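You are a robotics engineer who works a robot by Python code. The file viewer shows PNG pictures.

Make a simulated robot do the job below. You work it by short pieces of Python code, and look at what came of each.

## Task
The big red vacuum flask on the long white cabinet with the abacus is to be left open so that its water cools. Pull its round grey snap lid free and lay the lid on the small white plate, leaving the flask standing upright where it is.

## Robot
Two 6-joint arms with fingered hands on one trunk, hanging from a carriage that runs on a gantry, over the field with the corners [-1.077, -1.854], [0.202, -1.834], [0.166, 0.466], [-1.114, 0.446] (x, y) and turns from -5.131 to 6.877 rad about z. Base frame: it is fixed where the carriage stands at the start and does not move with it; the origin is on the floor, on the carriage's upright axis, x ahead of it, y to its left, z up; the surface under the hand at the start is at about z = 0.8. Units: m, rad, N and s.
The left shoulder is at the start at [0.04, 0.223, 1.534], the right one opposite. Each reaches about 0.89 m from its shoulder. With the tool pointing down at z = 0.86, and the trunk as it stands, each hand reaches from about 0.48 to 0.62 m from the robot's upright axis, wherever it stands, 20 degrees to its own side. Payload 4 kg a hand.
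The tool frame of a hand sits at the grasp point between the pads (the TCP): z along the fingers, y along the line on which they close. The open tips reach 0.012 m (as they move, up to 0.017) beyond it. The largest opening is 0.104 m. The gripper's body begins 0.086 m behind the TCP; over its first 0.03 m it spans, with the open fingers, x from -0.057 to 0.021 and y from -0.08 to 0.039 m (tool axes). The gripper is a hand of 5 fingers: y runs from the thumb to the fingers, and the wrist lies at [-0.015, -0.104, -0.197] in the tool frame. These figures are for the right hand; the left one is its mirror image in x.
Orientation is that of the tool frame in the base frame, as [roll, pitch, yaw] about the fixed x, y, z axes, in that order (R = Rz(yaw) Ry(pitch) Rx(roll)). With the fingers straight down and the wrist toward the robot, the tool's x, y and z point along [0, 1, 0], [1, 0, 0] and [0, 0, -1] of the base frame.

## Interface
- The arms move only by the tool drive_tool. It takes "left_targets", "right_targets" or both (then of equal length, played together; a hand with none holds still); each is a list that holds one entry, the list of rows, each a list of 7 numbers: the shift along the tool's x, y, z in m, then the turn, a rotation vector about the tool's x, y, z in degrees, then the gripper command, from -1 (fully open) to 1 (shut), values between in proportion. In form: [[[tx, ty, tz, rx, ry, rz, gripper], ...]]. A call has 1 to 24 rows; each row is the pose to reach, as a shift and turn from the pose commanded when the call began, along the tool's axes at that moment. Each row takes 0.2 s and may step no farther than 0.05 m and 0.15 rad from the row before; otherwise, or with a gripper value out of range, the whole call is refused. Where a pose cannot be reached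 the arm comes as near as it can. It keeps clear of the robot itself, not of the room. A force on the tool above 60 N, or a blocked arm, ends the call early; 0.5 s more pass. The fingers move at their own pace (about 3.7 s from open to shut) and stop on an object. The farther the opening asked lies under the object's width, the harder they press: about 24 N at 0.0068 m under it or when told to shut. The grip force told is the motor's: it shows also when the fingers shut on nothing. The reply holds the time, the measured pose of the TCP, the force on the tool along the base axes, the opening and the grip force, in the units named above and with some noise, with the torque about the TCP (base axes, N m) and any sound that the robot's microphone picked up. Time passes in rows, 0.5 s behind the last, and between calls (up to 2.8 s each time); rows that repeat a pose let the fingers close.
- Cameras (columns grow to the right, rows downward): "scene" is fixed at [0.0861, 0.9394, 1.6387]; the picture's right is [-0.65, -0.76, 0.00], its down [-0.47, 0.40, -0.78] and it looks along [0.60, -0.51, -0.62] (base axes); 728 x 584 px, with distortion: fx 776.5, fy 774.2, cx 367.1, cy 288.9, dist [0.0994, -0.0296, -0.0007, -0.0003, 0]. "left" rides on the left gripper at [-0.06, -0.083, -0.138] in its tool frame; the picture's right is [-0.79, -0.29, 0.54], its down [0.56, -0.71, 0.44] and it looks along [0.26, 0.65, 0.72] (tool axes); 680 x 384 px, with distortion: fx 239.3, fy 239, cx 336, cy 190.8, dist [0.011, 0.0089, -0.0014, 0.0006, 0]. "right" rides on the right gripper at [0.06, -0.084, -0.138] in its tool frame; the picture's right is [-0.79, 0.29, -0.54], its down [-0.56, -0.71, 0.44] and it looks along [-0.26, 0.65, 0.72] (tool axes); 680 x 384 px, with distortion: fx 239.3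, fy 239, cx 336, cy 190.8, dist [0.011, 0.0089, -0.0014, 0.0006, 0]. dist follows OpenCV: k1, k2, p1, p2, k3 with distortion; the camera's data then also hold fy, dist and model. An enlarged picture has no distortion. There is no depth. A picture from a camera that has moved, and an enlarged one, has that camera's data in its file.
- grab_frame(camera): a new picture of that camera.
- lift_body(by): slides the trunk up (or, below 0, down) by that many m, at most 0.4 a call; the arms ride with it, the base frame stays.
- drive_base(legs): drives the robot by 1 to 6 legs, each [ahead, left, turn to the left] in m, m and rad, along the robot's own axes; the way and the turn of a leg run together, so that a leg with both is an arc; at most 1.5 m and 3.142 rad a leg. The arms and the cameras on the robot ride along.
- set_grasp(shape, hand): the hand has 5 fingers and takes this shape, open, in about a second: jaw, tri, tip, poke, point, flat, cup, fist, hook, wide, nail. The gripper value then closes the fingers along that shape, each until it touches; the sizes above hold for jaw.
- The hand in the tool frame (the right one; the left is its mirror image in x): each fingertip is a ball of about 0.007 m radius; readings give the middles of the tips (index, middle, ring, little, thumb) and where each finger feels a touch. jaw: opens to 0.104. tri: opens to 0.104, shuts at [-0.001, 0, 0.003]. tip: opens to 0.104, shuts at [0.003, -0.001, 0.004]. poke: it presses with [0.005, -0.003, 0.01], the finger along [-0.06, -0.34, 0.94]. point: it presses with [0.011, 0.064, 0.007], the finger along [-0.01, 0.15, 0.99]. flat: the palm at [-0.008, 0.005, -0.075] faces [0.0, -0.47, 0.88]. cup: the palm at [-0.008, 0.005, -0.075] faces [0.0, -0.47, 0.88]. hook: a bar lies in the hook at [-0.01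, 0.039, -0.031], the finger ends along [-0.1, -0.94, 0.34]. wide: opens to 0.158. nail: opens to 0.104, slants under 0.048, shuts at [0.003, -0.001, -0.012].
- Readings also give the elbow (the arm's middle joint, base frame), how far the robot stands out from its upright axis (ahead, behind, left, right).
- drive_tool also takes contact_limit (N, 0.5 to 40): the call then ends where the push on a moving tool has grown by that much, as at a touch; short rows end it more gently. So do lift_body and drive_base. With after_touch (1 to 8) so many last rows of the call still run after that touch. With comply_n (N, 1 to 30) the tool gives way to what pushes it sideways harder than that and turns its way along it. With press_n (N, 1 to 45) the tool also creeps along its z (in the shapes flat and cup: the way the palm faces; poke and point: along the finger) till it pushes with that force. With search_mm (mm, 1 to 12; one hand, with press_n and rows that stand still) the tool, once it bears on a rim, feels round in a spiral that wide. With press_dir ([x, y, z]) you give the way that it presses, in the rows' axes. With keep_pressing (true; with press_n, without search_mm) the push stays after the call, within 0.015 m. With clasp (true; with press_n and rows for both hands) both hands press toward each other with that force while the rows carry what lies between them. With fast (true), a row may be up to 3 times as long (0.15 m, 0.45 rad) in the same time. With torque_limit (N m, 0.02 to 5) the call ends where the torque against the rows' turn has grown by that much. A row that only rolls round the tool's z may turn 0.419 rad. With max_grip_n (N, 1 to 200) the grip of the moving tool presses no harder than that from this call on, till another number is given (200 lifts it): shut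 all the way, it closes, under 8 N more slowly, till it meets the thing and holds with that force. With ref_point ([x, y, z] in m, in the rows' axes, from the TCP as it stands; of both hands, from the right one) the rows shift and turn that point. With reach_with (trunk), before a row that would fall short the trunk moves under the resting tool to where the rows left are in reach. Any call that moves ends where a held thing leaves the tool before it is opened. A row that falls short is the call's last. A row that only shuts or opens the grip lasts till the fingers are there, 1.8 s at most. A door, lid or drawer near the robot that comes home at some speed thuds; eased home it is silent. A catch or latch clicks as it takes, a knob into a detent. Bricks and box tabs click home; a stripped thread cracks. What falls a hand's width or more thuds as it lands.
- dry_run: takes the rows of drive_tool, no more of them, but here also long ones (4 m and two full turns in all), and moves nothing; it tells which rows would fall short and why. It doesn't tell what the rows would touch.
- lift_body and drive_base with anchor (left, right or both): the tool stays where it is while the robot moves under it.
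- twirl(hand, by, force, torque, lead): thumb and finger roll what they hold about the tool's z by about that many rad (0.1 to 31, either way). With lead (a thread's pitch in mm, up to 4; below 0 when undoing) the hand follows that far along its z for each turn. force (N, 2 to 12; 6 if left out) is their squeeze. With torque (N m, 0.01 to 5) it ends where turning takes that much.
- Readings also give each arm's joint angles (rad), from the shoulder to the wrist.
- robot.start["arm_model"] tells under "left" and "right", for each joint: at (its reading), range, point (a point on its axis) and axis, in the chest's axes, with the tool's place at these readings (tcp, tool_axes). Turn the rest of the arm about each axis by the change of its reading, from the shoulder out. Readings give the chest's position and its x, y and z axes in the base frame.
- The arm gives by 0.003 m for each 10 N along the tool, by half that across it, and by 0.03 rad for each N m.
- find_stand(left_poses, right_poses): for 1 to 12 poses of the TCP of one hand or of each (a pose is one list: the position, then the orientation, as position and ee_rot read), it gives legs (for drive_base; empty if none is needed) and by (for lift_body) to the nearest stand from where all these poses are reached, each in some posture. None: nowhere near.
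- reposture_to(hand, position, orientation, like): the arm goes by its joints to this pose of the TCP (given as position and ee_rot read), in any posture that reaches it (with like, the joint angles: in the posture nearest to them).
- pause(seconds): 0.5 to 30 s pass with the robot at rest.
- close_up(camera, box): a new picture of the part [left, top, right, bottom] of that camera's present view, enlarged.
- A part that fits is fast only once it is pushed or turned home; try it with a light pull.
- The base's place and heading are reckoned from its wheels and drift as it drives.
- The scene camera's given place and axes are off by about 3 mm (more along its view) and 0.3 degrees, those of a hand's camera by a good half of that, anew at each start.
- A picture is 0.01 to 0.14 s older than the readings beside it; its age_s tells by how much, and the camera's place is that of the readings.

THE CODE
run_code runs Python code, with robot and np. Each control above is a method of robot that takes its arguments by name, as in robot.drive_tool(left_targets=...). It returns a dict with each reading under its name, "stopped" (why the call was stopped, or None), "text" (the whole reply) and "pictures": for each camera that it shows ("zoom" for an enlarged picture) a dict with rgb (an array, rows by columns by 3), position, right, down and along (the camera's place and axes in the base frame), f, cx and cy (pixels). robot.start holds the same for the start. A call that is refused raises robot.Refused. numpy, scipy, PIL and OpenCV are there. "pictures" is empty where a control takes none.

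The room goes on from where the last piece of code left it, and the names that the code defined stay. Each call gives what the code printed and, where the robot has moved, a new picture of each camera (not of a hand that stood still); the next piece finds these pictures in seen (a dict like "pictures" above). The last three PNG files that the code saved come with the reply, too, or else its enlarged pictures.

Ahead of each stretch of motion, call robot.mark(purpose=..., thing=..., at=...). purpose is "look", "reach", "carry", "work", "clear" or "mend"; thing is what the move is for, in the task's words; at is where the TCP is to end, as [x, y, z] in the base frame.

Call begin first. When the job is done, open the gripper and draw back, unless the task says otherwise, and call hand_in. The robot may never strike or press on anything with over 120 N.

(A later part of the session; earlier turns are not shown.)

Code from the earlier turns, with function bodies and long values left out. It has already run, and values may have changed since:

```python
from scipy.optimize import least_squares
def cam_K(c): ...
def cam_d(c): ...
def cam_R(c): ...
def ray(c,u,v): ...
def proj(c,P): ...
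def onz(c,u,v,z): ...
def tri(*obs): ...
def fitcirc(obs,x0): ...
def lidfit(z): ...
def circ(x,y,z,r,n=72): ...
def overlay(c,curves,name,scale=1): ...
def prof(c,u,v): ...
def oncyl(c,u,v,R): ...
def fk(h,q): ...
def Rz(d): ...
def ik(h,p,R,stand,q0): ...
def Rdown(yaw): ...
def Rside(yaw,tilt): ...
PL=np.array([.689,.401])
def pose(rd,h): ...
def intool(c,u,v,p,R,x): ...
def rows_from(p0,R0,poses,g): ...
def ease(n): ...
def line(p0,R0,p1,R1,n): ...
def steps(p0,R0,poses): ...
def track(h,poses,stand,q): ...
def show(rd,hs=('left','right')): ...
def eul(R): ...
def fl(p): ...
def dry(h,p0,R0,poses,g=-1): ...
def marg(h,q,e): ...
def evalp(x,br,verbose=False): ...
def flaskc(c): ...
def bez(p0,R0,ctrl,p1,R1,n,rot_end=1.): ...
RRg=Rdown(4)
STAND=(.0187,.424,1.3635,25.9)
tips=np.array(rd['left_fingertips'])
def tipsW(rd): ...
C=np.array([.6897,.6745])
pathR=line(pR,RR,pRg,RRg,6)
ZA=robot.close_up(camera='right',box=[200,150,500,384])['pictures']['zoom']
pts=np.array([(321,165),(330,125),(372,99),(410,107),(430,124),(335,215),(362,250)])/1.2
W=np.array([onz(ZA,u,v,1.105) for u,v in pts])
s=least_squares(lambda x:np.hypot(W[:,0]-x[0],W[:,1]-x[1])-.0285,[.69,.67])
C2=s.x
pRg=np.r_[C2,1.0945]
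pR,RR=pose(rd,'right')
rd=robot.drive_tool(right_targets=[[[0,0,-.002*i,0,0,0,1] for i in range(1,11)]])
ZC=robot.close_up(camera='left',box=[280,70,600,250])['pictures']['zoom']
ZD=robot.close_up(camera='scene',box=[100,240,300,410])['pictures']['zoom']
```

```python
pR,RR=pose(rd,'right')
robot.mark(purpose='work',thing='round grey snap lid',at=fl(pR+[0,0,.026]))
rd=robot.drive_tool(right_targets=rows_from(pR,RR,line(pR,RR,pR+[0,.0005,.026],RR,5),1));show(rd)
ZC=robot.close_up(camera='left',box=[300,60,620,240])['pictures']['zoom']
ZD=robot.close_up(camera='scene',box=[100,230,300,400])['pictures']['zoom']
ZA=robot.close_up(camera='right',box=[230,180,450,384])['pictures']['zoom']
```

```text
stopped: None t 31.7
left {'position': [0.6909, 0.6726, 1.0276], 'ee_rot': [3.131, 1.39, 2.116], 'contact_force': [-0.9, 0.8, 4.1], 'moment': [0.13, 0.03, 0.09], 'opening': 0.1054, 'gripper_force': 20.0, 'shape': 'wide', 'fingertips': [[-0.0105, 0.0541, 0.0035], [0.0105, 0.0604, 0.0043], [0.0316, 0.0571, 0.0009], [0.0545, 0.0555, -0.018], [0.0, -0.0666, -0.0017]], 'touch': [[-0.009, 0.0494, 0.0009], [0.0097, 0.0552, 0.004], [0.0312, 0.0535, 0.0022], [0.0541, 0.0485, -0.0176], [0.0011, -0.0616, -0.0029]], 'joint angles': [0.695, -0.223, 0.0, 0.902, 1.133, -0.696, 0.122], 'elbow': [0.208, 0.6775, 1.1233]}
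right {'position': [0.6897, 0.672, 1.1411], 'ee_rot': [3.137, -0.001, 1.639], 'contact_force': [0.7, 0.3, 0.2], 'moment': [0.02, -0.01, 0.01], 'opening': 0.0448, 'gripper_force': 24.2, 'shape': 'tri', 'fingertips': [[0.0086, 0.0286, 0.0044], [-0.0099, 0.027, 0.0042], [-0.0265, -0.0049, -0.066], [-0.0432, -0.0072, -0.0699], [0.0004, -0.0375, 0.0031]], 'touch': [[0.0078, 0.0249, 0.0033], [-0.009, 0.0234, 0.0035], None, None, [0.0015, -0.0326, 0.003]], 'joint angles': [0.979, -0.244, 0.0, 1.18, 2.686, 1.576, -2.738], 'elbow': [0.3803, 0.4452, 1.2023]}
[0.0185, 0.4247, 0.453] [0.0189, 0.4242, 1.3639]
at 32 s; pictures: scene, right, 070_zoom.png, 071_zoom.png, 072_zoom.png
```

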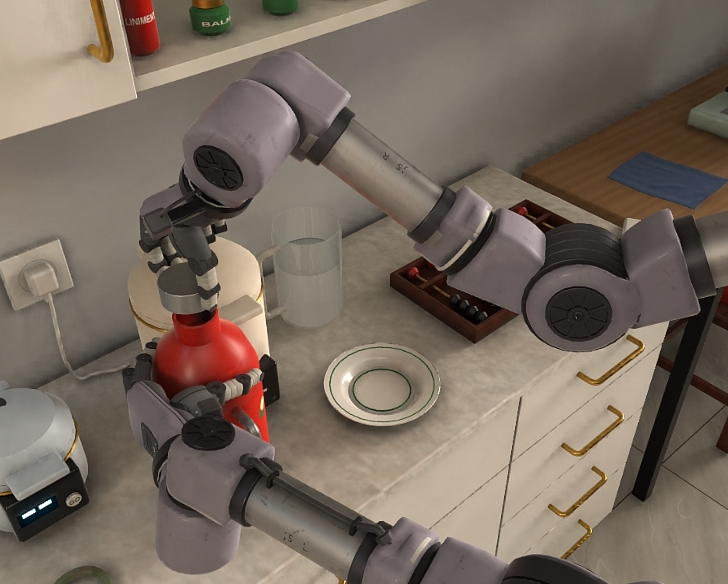

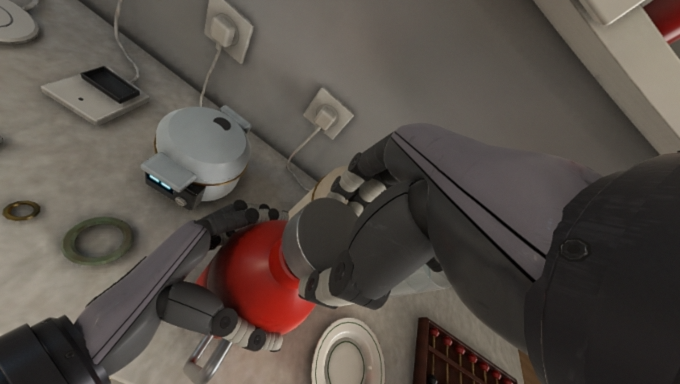

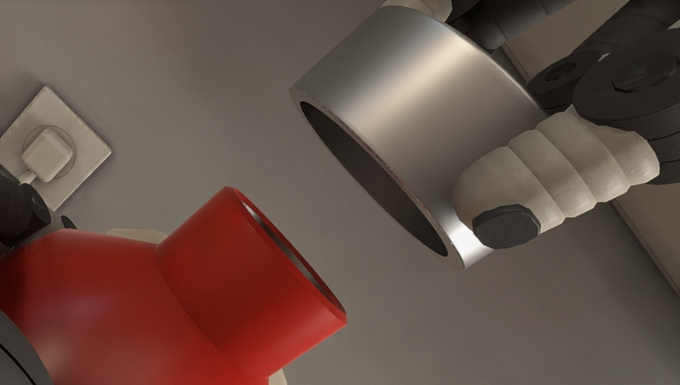

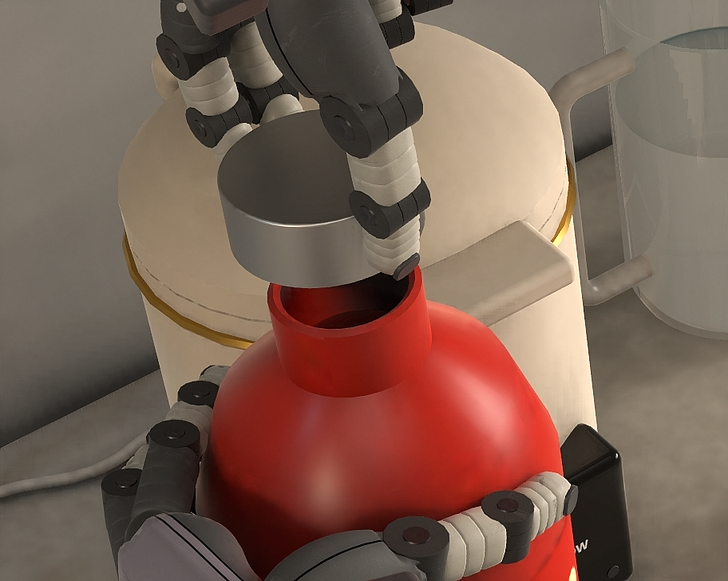

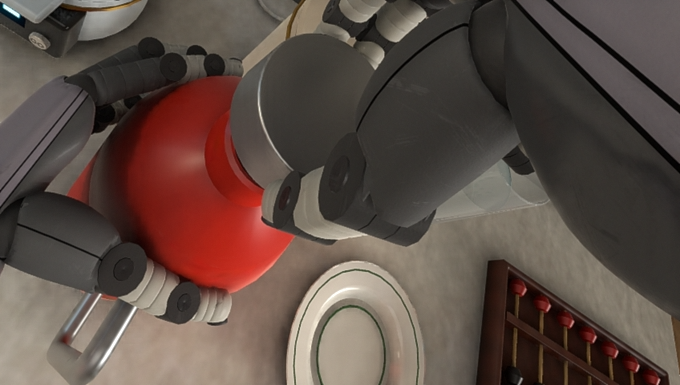

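```python
pR,RR=pose(rd,'right')
top=[(ZD,(217,180)),(ZD,(240,135)),(ZD,(300,111)),(ZD,(245,215)),(ZD,(300,223)),(ZD,(345,217)),(ZA,(259,95)),(ZA,(268,55)),(ZA,(305,33)),(ZA,(350,46)),(ZA,(268,135)),(ZA,(290,168))]
bot=[(ZC,(289,89)),(ZC,(465,269)),(ZC,(380,160)),(ZC,(330,110)),(ZD,(290,287)),(ZD,(245,270)),(ZD,(345,284)),(ZA,(231,115)),(ZA,(245,165))]
def lidres(x):
    n=np.array([x[3],x[4],1.]);n/=np.linalg.norm(n);out=[]
    for L,off in ((top,x[6]),(bot,0)):
        c0=x[:3]+n*off
        for c,uv in L:
            o,d=ray(c,*uv)
            a=np.cross(n,[1,0,0]);a/=np.linalg.norm(a);b=np.cross(n,a);t=np.linspace(0,2*np.pi,1440)
            P=c0+x[5]*(np.outer(np.cos(t),a)+np.outer(np.sin(t),b))-o
            out.append(np.linalg.norm(P-np.outer(P@d,d),axis=1).min())
    return out
s=least_squares(lidres,[.686,.672,1.126,0,0,.0288,.024],x_scale=[.01]*3+[.1,.1,.01,.01],diff_step=1e-4);print(s.x.round(4).tolist(),np.abs(s.fun).max())
lid_off=RR.T@(s.x[:3]-pR);print('lid bottom centre in tool',lid_off.round(4).tolist())
for pts,z,r_ in [([(353,306),(317,360),(385,360),(326,322),(376,325)],.806,.042),([(352,269),(296,345),(418,370),(315,295),(398,298)],.821,.0763)]:
    W=np.array([onz(ZA,u,v,z) for u,v in pts]);f=least_squares(lambda x:np.hypot(W[:,0]-x[0],W[:,1]-x[1])-r_,PL);print(f.x.round(4).tolist(),np.abs(f.fun).max())
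RRp=Rz(-40)@RR
PL2=np.array([.691,.4025])
pPl=np.r_[PL2,.806]-RRp@lid_off;pAb=pPl+[0,0,.025];print(pPl)
pathR=bez(pR,RR,[[.685,.47,1.16],[pAb[0]-.005,pAb[1]-.01,1.08]],pAb,RRp,18,.6)
print(steps(pR,RR,pathR));track('right',pathR,STAND,rd['right_joint angles'])
print(dry('right',pR,RR,pathR+[(pPl-[0,0,.01],RRp)],1))
```

```text
[0.6856, 0.6722, 1.1281, 0.0171, 0.021, 0.0291, 0.0249] 0.001850844998477519
lid bottom centre in tool [0.0005, -0.0042, 0.0129]
[0.6905, 0.4056] 0.0010805728277366727
[0.6889, 0.4055] 0.00192623270457154
[0.694 0.4   0.819]
(np.float64(0.03369475539174995), 0.08060276838199702)
   [0.689 0.656 1.142] [ 0.959 -0.23   0.     1.237  2.677  1.615 -2.733] 0.0 [0.38  0.439 1.196] [0.584 0.638 1.339]
   [0.689 0.637 1.143] [ 0.93  -0.212  0.     1.309  2.664  1.659 -2.726] 0.0 [0.379 0.432 1.187] [0.583 0.623 1.34 ]
   [0.689 0.613 1.144] [ 0.898 -0.188  0.     1.384  2.651  1.707 -2.717] 0.0 [0.379 0.423 1.176] [0.582 0.606 1.341]
   [0.688 0.587 1.143] [ 0.864 -0.158  0.     1.459  2.641  1.754 -2.702] 0.0 [0.379 0.411 1.166] [0.582 0.586 1.339]
   [0.688 0.559 1.139] [ 0.829 -0.119  0.     1.529  2.636  1.8   -2.679] 0.0 [0.379 0.397 1.155] [0.582 0.565 1.336]
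   [0.688 0.529 1.132] [ 0.791 -0.074  0.     1.591  2.637  1.839 -2.646] 0.0 [0.38  0.38  1.144] [0.582 0.543 1.329]
   [0.688 0.499 1.12 ] [ 0.748 -0.023  0.     1.639  2.645  1.867 -2.599] 0.0 [0.379 0.36  1.132] [0.584 0.521 1.317]
   [0.688 0.471 1.102] [ 0.701  0.028  0.     1.668  2.657  1.879 -2.536] 0.0 [0.377 0.339 1.12 ] [0.586 0.502 1.299]
   [0.688 0.448 1.078] [ 0.653  0.07   0.     1.672  2.665  1.872 -2.456] 0.0 [0.372 0.321 1.109] [0.589 0.486 1.275]
   [0.689 0.43  1.049] [ 0.609  0.097  0.     1.65   2.665  1.849 -2.366] 0.0 [0.365 0.307 1.1  ] [0.593 0.476 1.246]
   [0.69  0.417 1.019] [ 0.564  0.12   0.     1.618  2.683  1.799 -2.3  ] 0.0 [0.357 0.295 1.091] [0.596 0.467 1.216]
   [0.691 0.409 0.988] [ 0.522  0.138  0.     1.579  2.709  1.729 -2.259] 0.0 [0.349 0.284 1.083] [0.597 0.458 1.184]
   [0.691 0.403 0.957] [ 0.491  0.146  0.     1.527  2.721  1.655 -2.221] 0.0 [0.342 0.278 1.077] [0.597 0.453 1.154]
   [0.692 0.4   0.929] [ 0.469  0.147  0.     1.467  2.724  1.582 -2.185] 0.0 [0.337 0.275 1.074] [0.598 0.45  1.126]
   [0.693 0.399 0.903] [ 0.457  0.143  0.     1.402  2.72   1.513 -2.151] 0.0 [0.333 0.274 1.071] [0.599 0.449 1.099]
   [0.693 0.399 0.879] [ 0.453  0.138  0.     1.336  2.712  1.449 -2.121] 0.0 [0.331 0.275 1.07 ] [0.599 0.449 1.076]
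   [0.694 0.399 0.86 ] [ 0.454  0.132  0.     1.272  2.702  1.393 -2.093] 0.0 [0.331 0.277 1.07 ] [0.6   0.449 1.056]
   [0.694 0.4   0.844] [ 0.459  0.127  0.     1.217  2.692  1.347 -2.069] 0.0 [0.331 0.28  1.071] [0.6   0.45  1.041]
every row is in reach
at 32 s; pictures: scene
```

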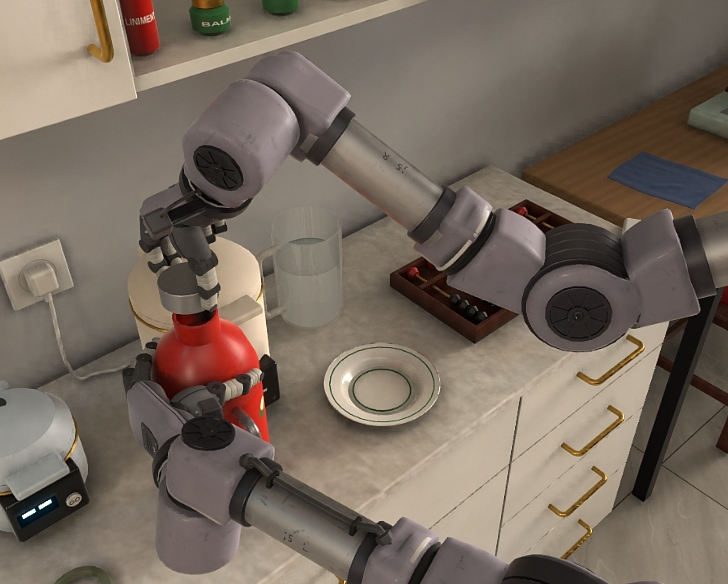

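```python
PL2=np.array([.6897,.404])
pPl=np.r_[PL2,.806]-RRp@lid_off;pAb=pPl+[0,0,.02]
pathR=bez(pR,RR,[[.688,.48,1.155],[pAb[0]-.003,pAb[1]-.01,1.07]],pAb,RRp,18,.65)
robot.mark(purpose='carry',thing='round grey snap lid',at=fl(pPl))
rd=robot.drive_tool(right_targets=rows_from(pR,RR,pathR,1));show(rd)
ZD=robot.close_up(camera='scene',box=[290,300,480,450])['pictures']['zoom']
ZA=robot.close_up(camera='right',box=[180,130,500,384])['pictures']['zoom']
```

```text
stopped: None t 36.0
left {'position': [0.691, 0.6725, 1.0276], 'ee_rot': [3.131, 1.39, 2.114], 'contact_force': [-0.5, 1.0, 3.1], 'moment': [0.14, 0.04, 0.0], 'opening': 0.1047, 'gripper_force': 20.8, 'shape': 'wide', 'fingertips': [[-0.0107, 0.053, 0.0024], [0.0105, 0.0604, 0.0043], [0.0316, 0.0571, 0.0009], [0.0552, 0.0544, -0.0189], [0.0, -0.0666, -0.0017]], 'touch': [[-0.0086, 0.05, 0.0001], [0.01, 0.0547, 0.004], [0.0308, 0.0546, 0.002], [0.0545, 0.0488, -0.018], [0.0009, -0.062, -0.0027]], 'joint angles': [0.695, -0.223, 0.0, 0.902, 1.133, -0.698, 0.122], 'elbow': [0.208, 0.6775, 1.1233]}
right {'position': [0.6942, 0.3997, 0.8375], 'ee_rot': [3.132, 0.0, 0.945], 'contact_force': [0.2, 0.8, -0.2], 'moment': [0.01, -0.03, 0.0], 'opening': 0.0448, 'gripper_force': 23.8, 'shape': 'tri', 'fingertips': [[0.0086, 0.0286, 0.0044], [-0.0099, 0.027, 0.0042], [-0.0265, -0.0049, -0.066], [-0.0432, -0.0072, -0.0699], [0.0004, -0.0375, 0.0031]], 'touch': [[0.0081, 0.0241, 0.0042], [-0.0088, 0.0235, 0.004], None, None, [0.0002, -0.0313, 0.0028]], 'joint angles': [0.459, 0.124, 0.0, 1.197, 2.684, 1.328, -2.065], 'elbow': [0.3302, 0.281, 1.0659]}
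[0.0185, 0.4247, 0.453] [0.019, 0.4243, 1.3639]
at 36 s; pictures: scene, right, 077_zoom.png, 078_zoom.png
```

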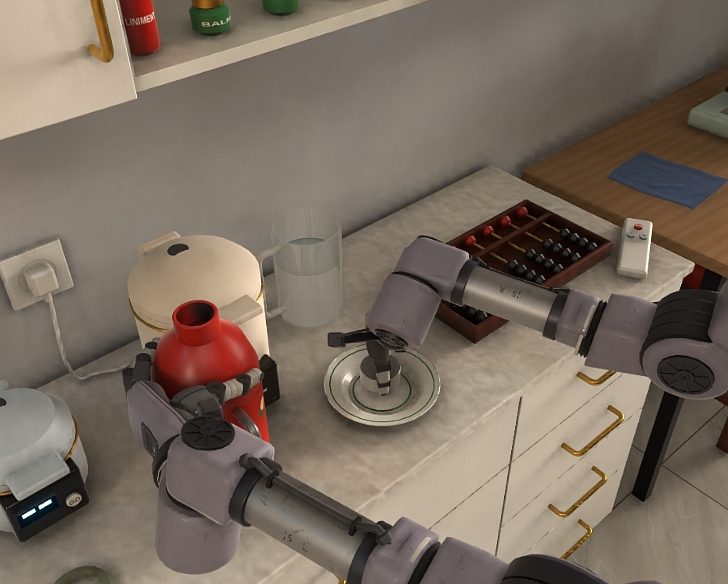

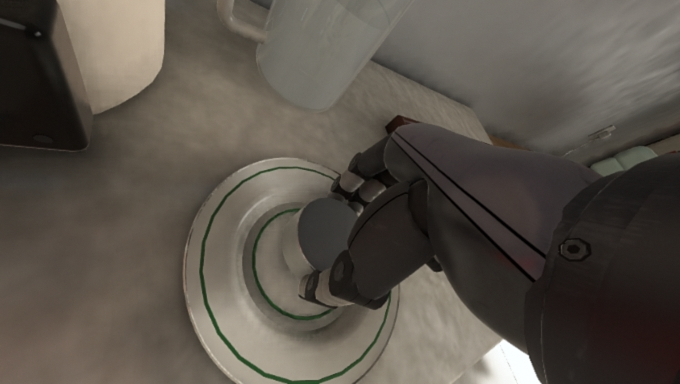

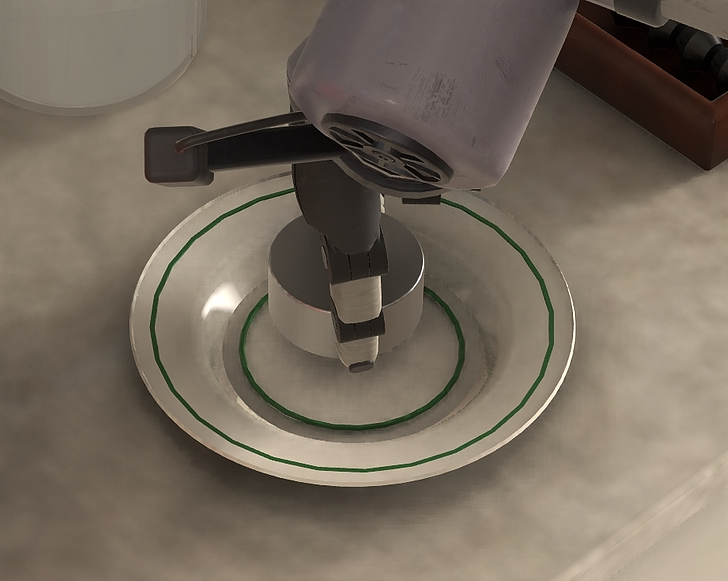

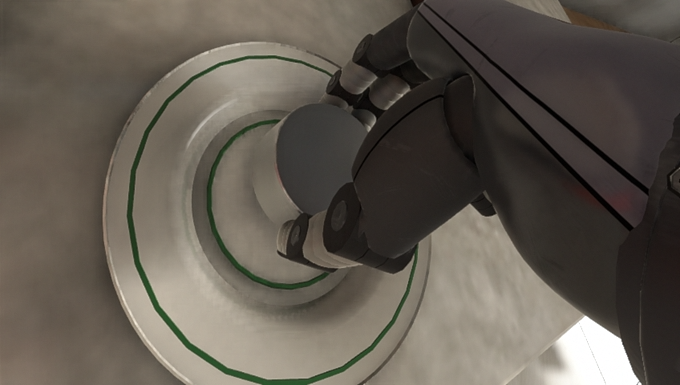

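```python
pR,RR=pose(rd,'right')
ds=[.004,.008,.011,.0135,.0155,.017,.0185,.02,.0215,.023,.0245,.026]
rd=robot.drive_tool(right_targets=rows_from(pR,RR,[(pR-[0,0,d],RR) for d in ds],1),contact_limit=3);print(rd['text'])
ZD=robot.close_up(camera='scene',box=[310,320,460,440])['pictures']['zoom']
```

```text
time: 38.7
left_position: [0.6909, 0.6725, 1.0278]
left_ee_rot: [3.131, 1.389, 2.114]
left_contact_force: [0.2, 1.5, 0.2]
left_moment: [0.03, 0.16, 0.03]
left_opening: 0.1051
left_gripper_force: 19.8
left_shape: wide
left_fingertips: [[-0.0101, 0.0531, 0.0041], [0.0105, 0.0604, 0.0043], [0.0316, 0.0571, 0.0009], [0.0549, 0.0547, -0.0195], [0.0, -0.0666, -0.0017]]
left_touch: [[-0.0091, 0.0501, 0.0013], [0.0107, 0.0557, 0.0032], [0.0306, 0.0543, 0.0021], -, [0.0012, -0.062, -0.0033]]
left_joint angles: [0.693, -0.225, 0.0, 0.906, 1.126, -0.698, 0.127]
left_elbow: [0.208, 0.6775, 1.1233]
right_position: [0.6941, 0.4019, 0.8195]
right_ee_rot: [3.132, 0.0, 0.945]
right_contact_force: [-1.0, 0.1, 0.4]
right_moment: [-0.03, 0.0, 0.0]
right_opening: 0.0448
right_gripper_force: 24.7
right_shape: tri
right_fingertips: [[0.0077, 0.0283, 0.0044], [-0.0099, 0.027, 0.0042], [-0.0265, -0.0049, -0.066], [-0.0432, -0.0072, -0.0699], [0.0004, -0.0375, 0.0031]]
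right_touch: [[0.0084, 0.0242, 0.0047], [-0.009, 0.0228, 0.0038], -, -, [0.0007, -0.0328, 0.0039]]
right_joint angles: [0.469, 0.117, 0.0, 1.121, 2.669, 1.269, -2.032]
right_elbow: [0.3335, 0.2876, 1.0748]
right joints allow a turn about the tool's z of: [0.698, -0.175]
trunk travel left (down, up): [-0.537, 0.263]
robot x, y, heading: [0.0186, 0.4247, 0.453]
stands out: [0.787, 0.094, 0.29, 0.38]
chest position: [0.0189, 0.4242, 1.3639]
chest axes: [[0.8998, 0.4363, 0.0003], [-0.4363, 0.8998, 0.0001], [-0.0002, -0.0003, 1.0]]
stopped in row 11 (right hand): the force on the tool changed by as much as was asked; the commanded pose now lies on the row's line, as far along as the tool got
at 39 s; pictures: scene, right, 081_zoom.png
```

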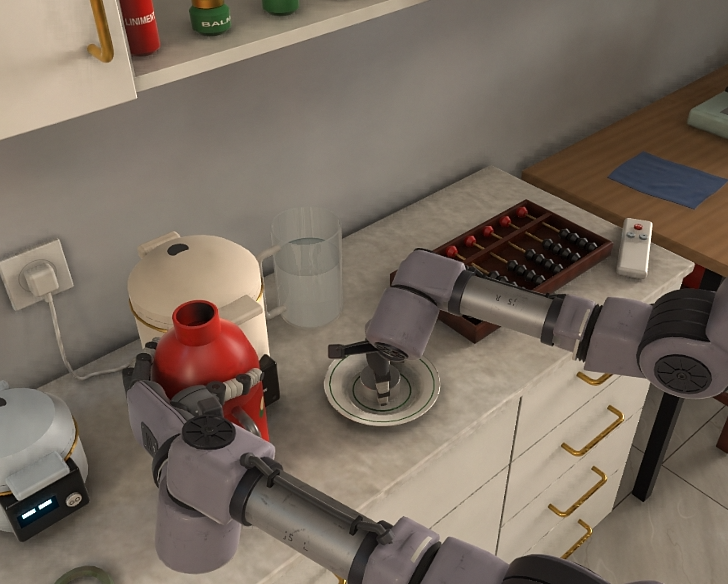

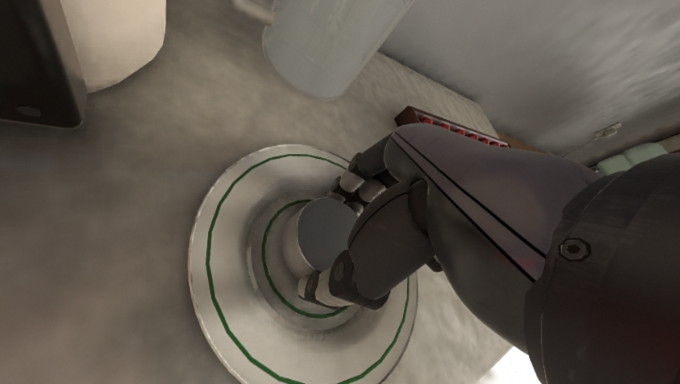

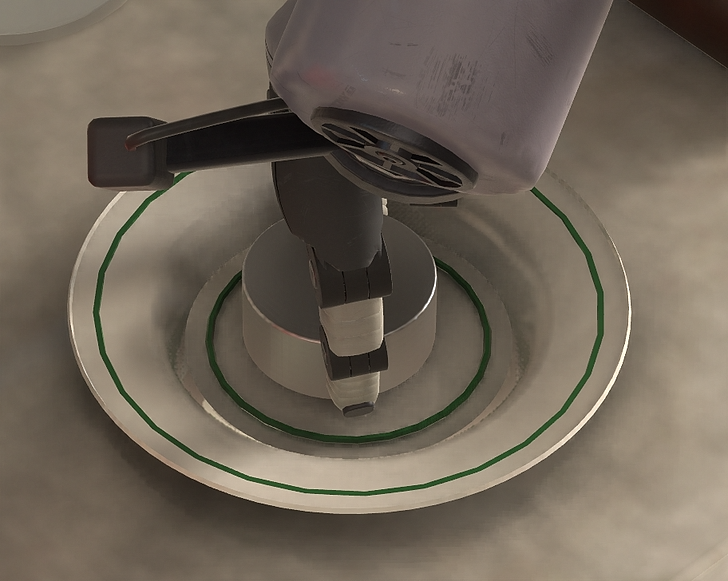

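```python
pR,RR=pose(rd,'right');pL,RL=pose(rd,'left')
pRe=np.array([.63,.385,.97]);pLe=np.array([.53,.80,1.06])
pathR=bez(pR,RR,[pR+[-.006,.004,.11]],pRe,RR,12)
pathL=bez(pL,RL,[pL-.15*RL[:,2]],pLe,RL,12)
txt=robot.dry_run(left_targets=rows_from(pL,RL,pathL,-1),right_targets=rows_from(pR,RR,pathR,-.33))['text'];print(txt)
assert txt.startswith('every row')
print([round(float(min(np.linalg.norm((p+R@t)[:2]-C) for t in tips)),3) for p,R in pathL])
robot.mark(purpose='clear',thing='round grey snap lid and red vacuum flask',at=fl(pRe))
rd=robot.drive_tool(left_targets=[[[0,0,0,0,0,0,-1]]],right_targets=[[[0,0,0,0,0,0,-.31]]]);show(rd)
free=all(not any(t is not None for t in (rd.get(h+'_touch') or [])) for h in ('left','right'))
if free and rd['left_opening']>.145 and rd['right_opening']>.064:
    rd=robot.drive_tool(left_targets=rows_from(pL,RL,pathL,-1),right_targets=rows_from(pR,RR,pathR,[-.4,-.5,-.65,-.8]+[-1]*8));print(rd['text'])
```

```text
every row is in reach
left fingertips at the last pose, as now bent (base frame): [[0.578, 0.823, 1.068], [0.582, 0.829, 1.048], [0.577, 0.834, 1.028], [0.562, 0.853, 1.008], [0.472, 0.766, 1.059]]
right fingertips at the last pose, as now bent (base frame): [[0.657, 0.374, 0.966], [0.646, 0.36, 0.966], [0.61, 0.365, 1.036], [0.599, 0.353, 1.04], [0.6, 0.405, 0.966]]
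[0.087, 0.091, 0.099, 0.11, 0.123, 0.137, 0.153, 0.167, 0.18, 0.191, 0.199, 0.205]
stopped: None t 40.7
left {'position': [0.6904, 0.672, 1.0276], 'ee_rot': [3.131, 1.39, 2.114], 'contact_force': [-0.1, 0.4, -0.1], 'mean force': [0.0, 0.67, 0.24], 'moment': [-0.02, 0.01, -0.05], 'opening': 0.1566, 'gripper_force': 0.0, 'shape': 'wide', 'fingertips': [[-0.0134, 0.0847, -0.0168], [0.01, 0.0863, -0.0162], [0.0343, 0.085, -0.0202], [0.0602, 0.0765, -0.0366], [0.0007, -0.0846, -0.0148]], 'joint angles': [0.693, -0.223, 0.0, 0.904, 1.133, -0.698, 0.122], 'elbow': [0.208, 0.6775, 1.1233]}
right {'position': [0.6936, 0.4003, 0.8186], 'ee_rot': [3.132, 0.0, 0.945], 'contact_force': [-1.3, 1.2, 0.7], 'mean force': [-0.45, 0.47, 0.84], 'moment': [-0.02, 0.01, -0.03], 'opening': 0.0681, 'gripper_force': 0.0, 'shape': 'tri', 'fingertips': [[0.0093, 0.0407, 0.004], [-0.0109, 0.0405, 0.0039], [-0.026, -0.0071, -0.0551], [-0.0421, -0.0092, -0.0613], [-0.0003, -0.0429, 0.0028]], 'touch': [None, [-0.0135, 0.0469, 0.0071], None, None, None], 'joint angles': [0.466, 0.117, 0.0, 1.124, 2.667, 1.269, -2.032], 'elbow': [0.3312, 0.2827, 1.0729]}
[0.0185, 0.4247, 0.453] [0.0187, 0.4241, 1.3639]
at 41 s; pictures: scene, right, left
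```

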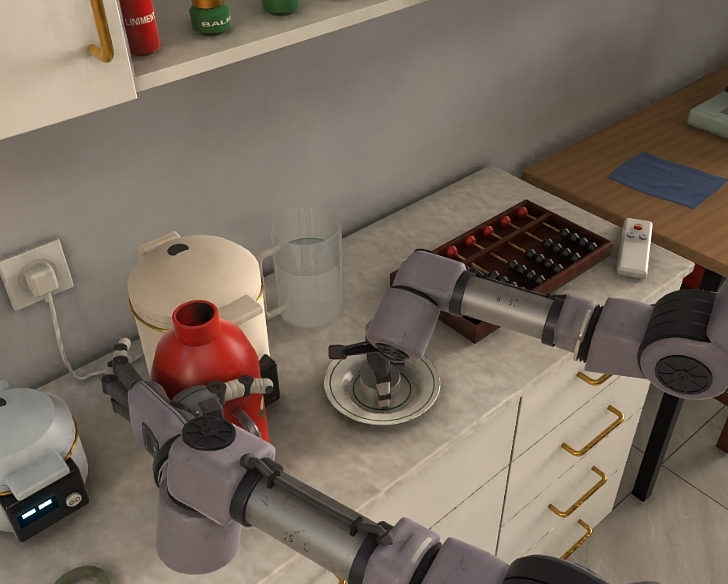

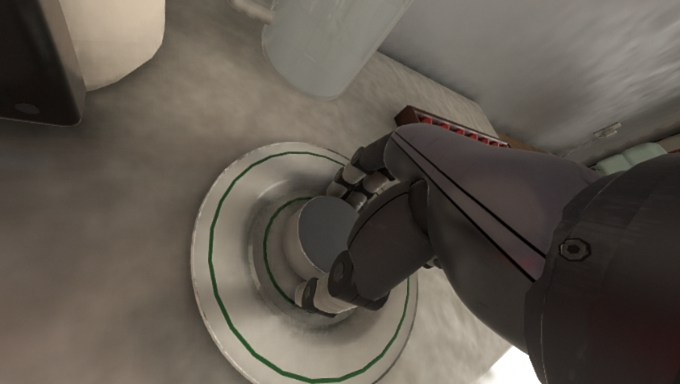

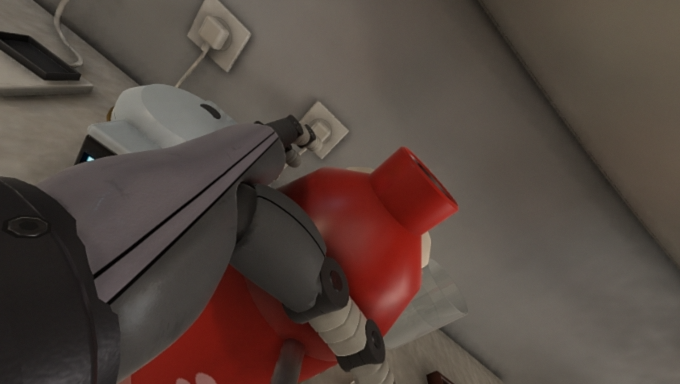

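```python
pR,RR=pose(rd,'right');pL,RL=pose(rd,'left')
pathR=bez(pR,RR,[pR+[-.006,.004,.11]],pRe,RR,12)
pathL=bez(pL,RL,[pL-.15*RL[:,2]],pLe,RL,12)
rd=robot.drive_tool(left_targets=rows_from(pL,RL,pathL,-1),right_targets=rows_from(pR,RR,pathR,[-.31,-.31,-.45,-.6,-.8]+[-1]*7));print(rd['text'])
ZF=robot.close_up(camera='scene',box=[110,270,460,550])['pictures']['zoom']
overlay(ZF,[circ(.6898,.6728,1.0,.06),circ(.6898,.6728,.802,.06),circ(*PL,.821,.0763)],'o1.png',1.3)
```

```text
time: 44.2
left_position: [0.5308, 0.7994, 1.0582]
left_ee_rot: [3.131, 1.39, 2.114]
left_contact_force: [0.1, 0.3, -0.3]
left_moment: [-0.01, -0.02, -0.01]
left_opening: 0.1561
left_gripper_force: 0.1
left_shape: wide
left_fingertips: [[-0.0134, 0.0847, -0.0168], [0.01, 0.0863, -0.0162], [0.0343, 0.085, -0.0202], [0.0583, 0.0761, -0.0377], [0.0007, -0.0846, -0.0148]]
left_joint angles: [0.335, 0.133, 0.0, 1.588, 1.232, -0.937, 0.457]
left_elbow: [0.0662, 0.7431, 1.0519]
right_position: [0.631, 0.3852, 0.9695]
right_ee_rot: [3.132, 0.0, 0.945]
right_contact_force: [-0.2, 0.4, -0.2]
right_moment: [-0.01, -0.02, 0.0]
right_opening: 0.0984
right_gripper_force: 0.1
right_shape: tri
right_fingertips: [[0.0117, 0.0567, 0.003], [-0.0104, 0.0596, 0.0041], [-0.026, -0.0071, -0.0551], [-0.0421, -0.0092, -0.0613], [0.0, -0.0593, 0.002]]
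right_joint angles: [0.332, 0.154, 0.0, 1.824, 2.721, 1.787, -2.26]
right_elbow: [0.2996, 0.2538, 1.0522]
left joints allow a turn about the tool's z of: [1.222, -1.92]
right joints allow a turn about the tool's z of: [0.524, -0.175]
trunk travel left (down, up): [-0.537, 0.263]
robot x, y, heading: [0.0185, 0.4247, 0.453]
stands out: [0.72, 0.094, 0.359, 0.377]
chest position: [0.0188, 0.424, 1.3639]
chest axes: [[0.8998, 0.4363, 0.0], [-0.4363, 0.8998, 0.0], [0.0, 0.0, 1.0]]
at 44 s; pictures: scene, right, left, o1.png
```

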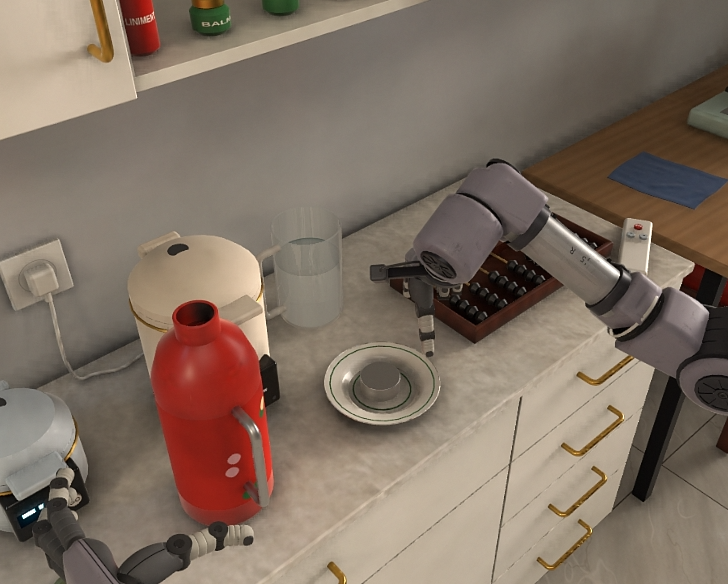

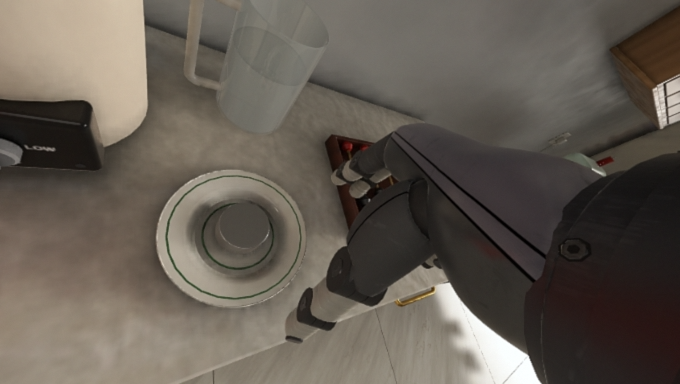

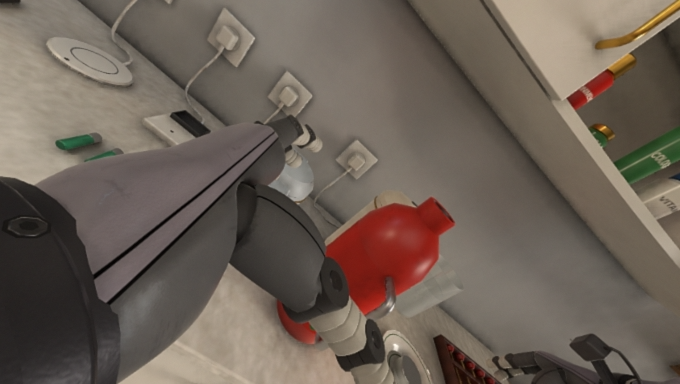

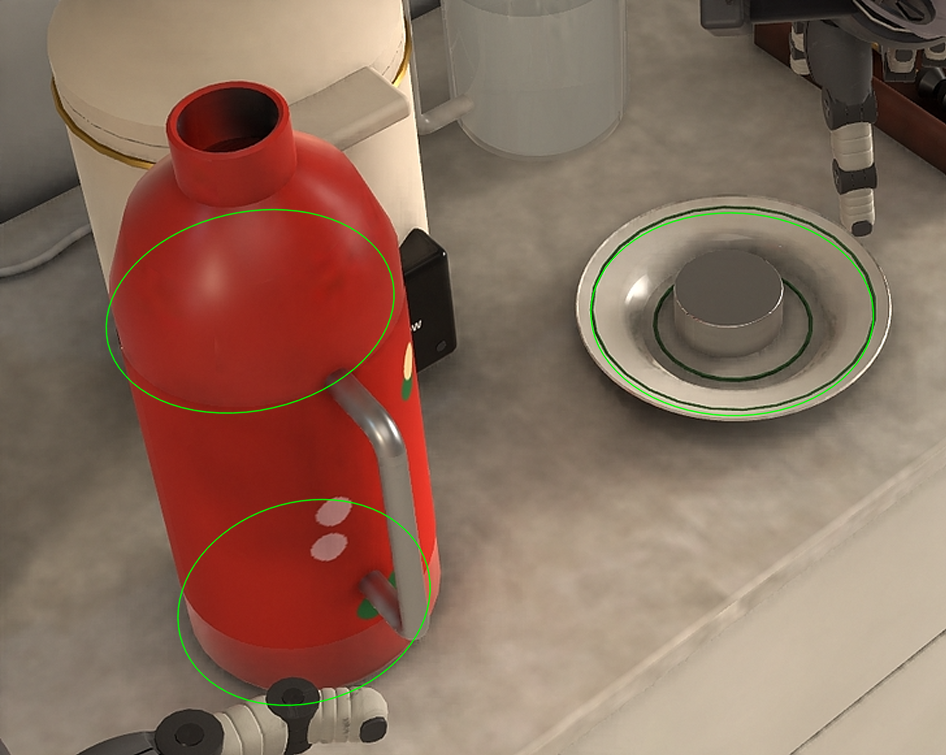

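Request:
hand_in()

```text
Handed in.
```

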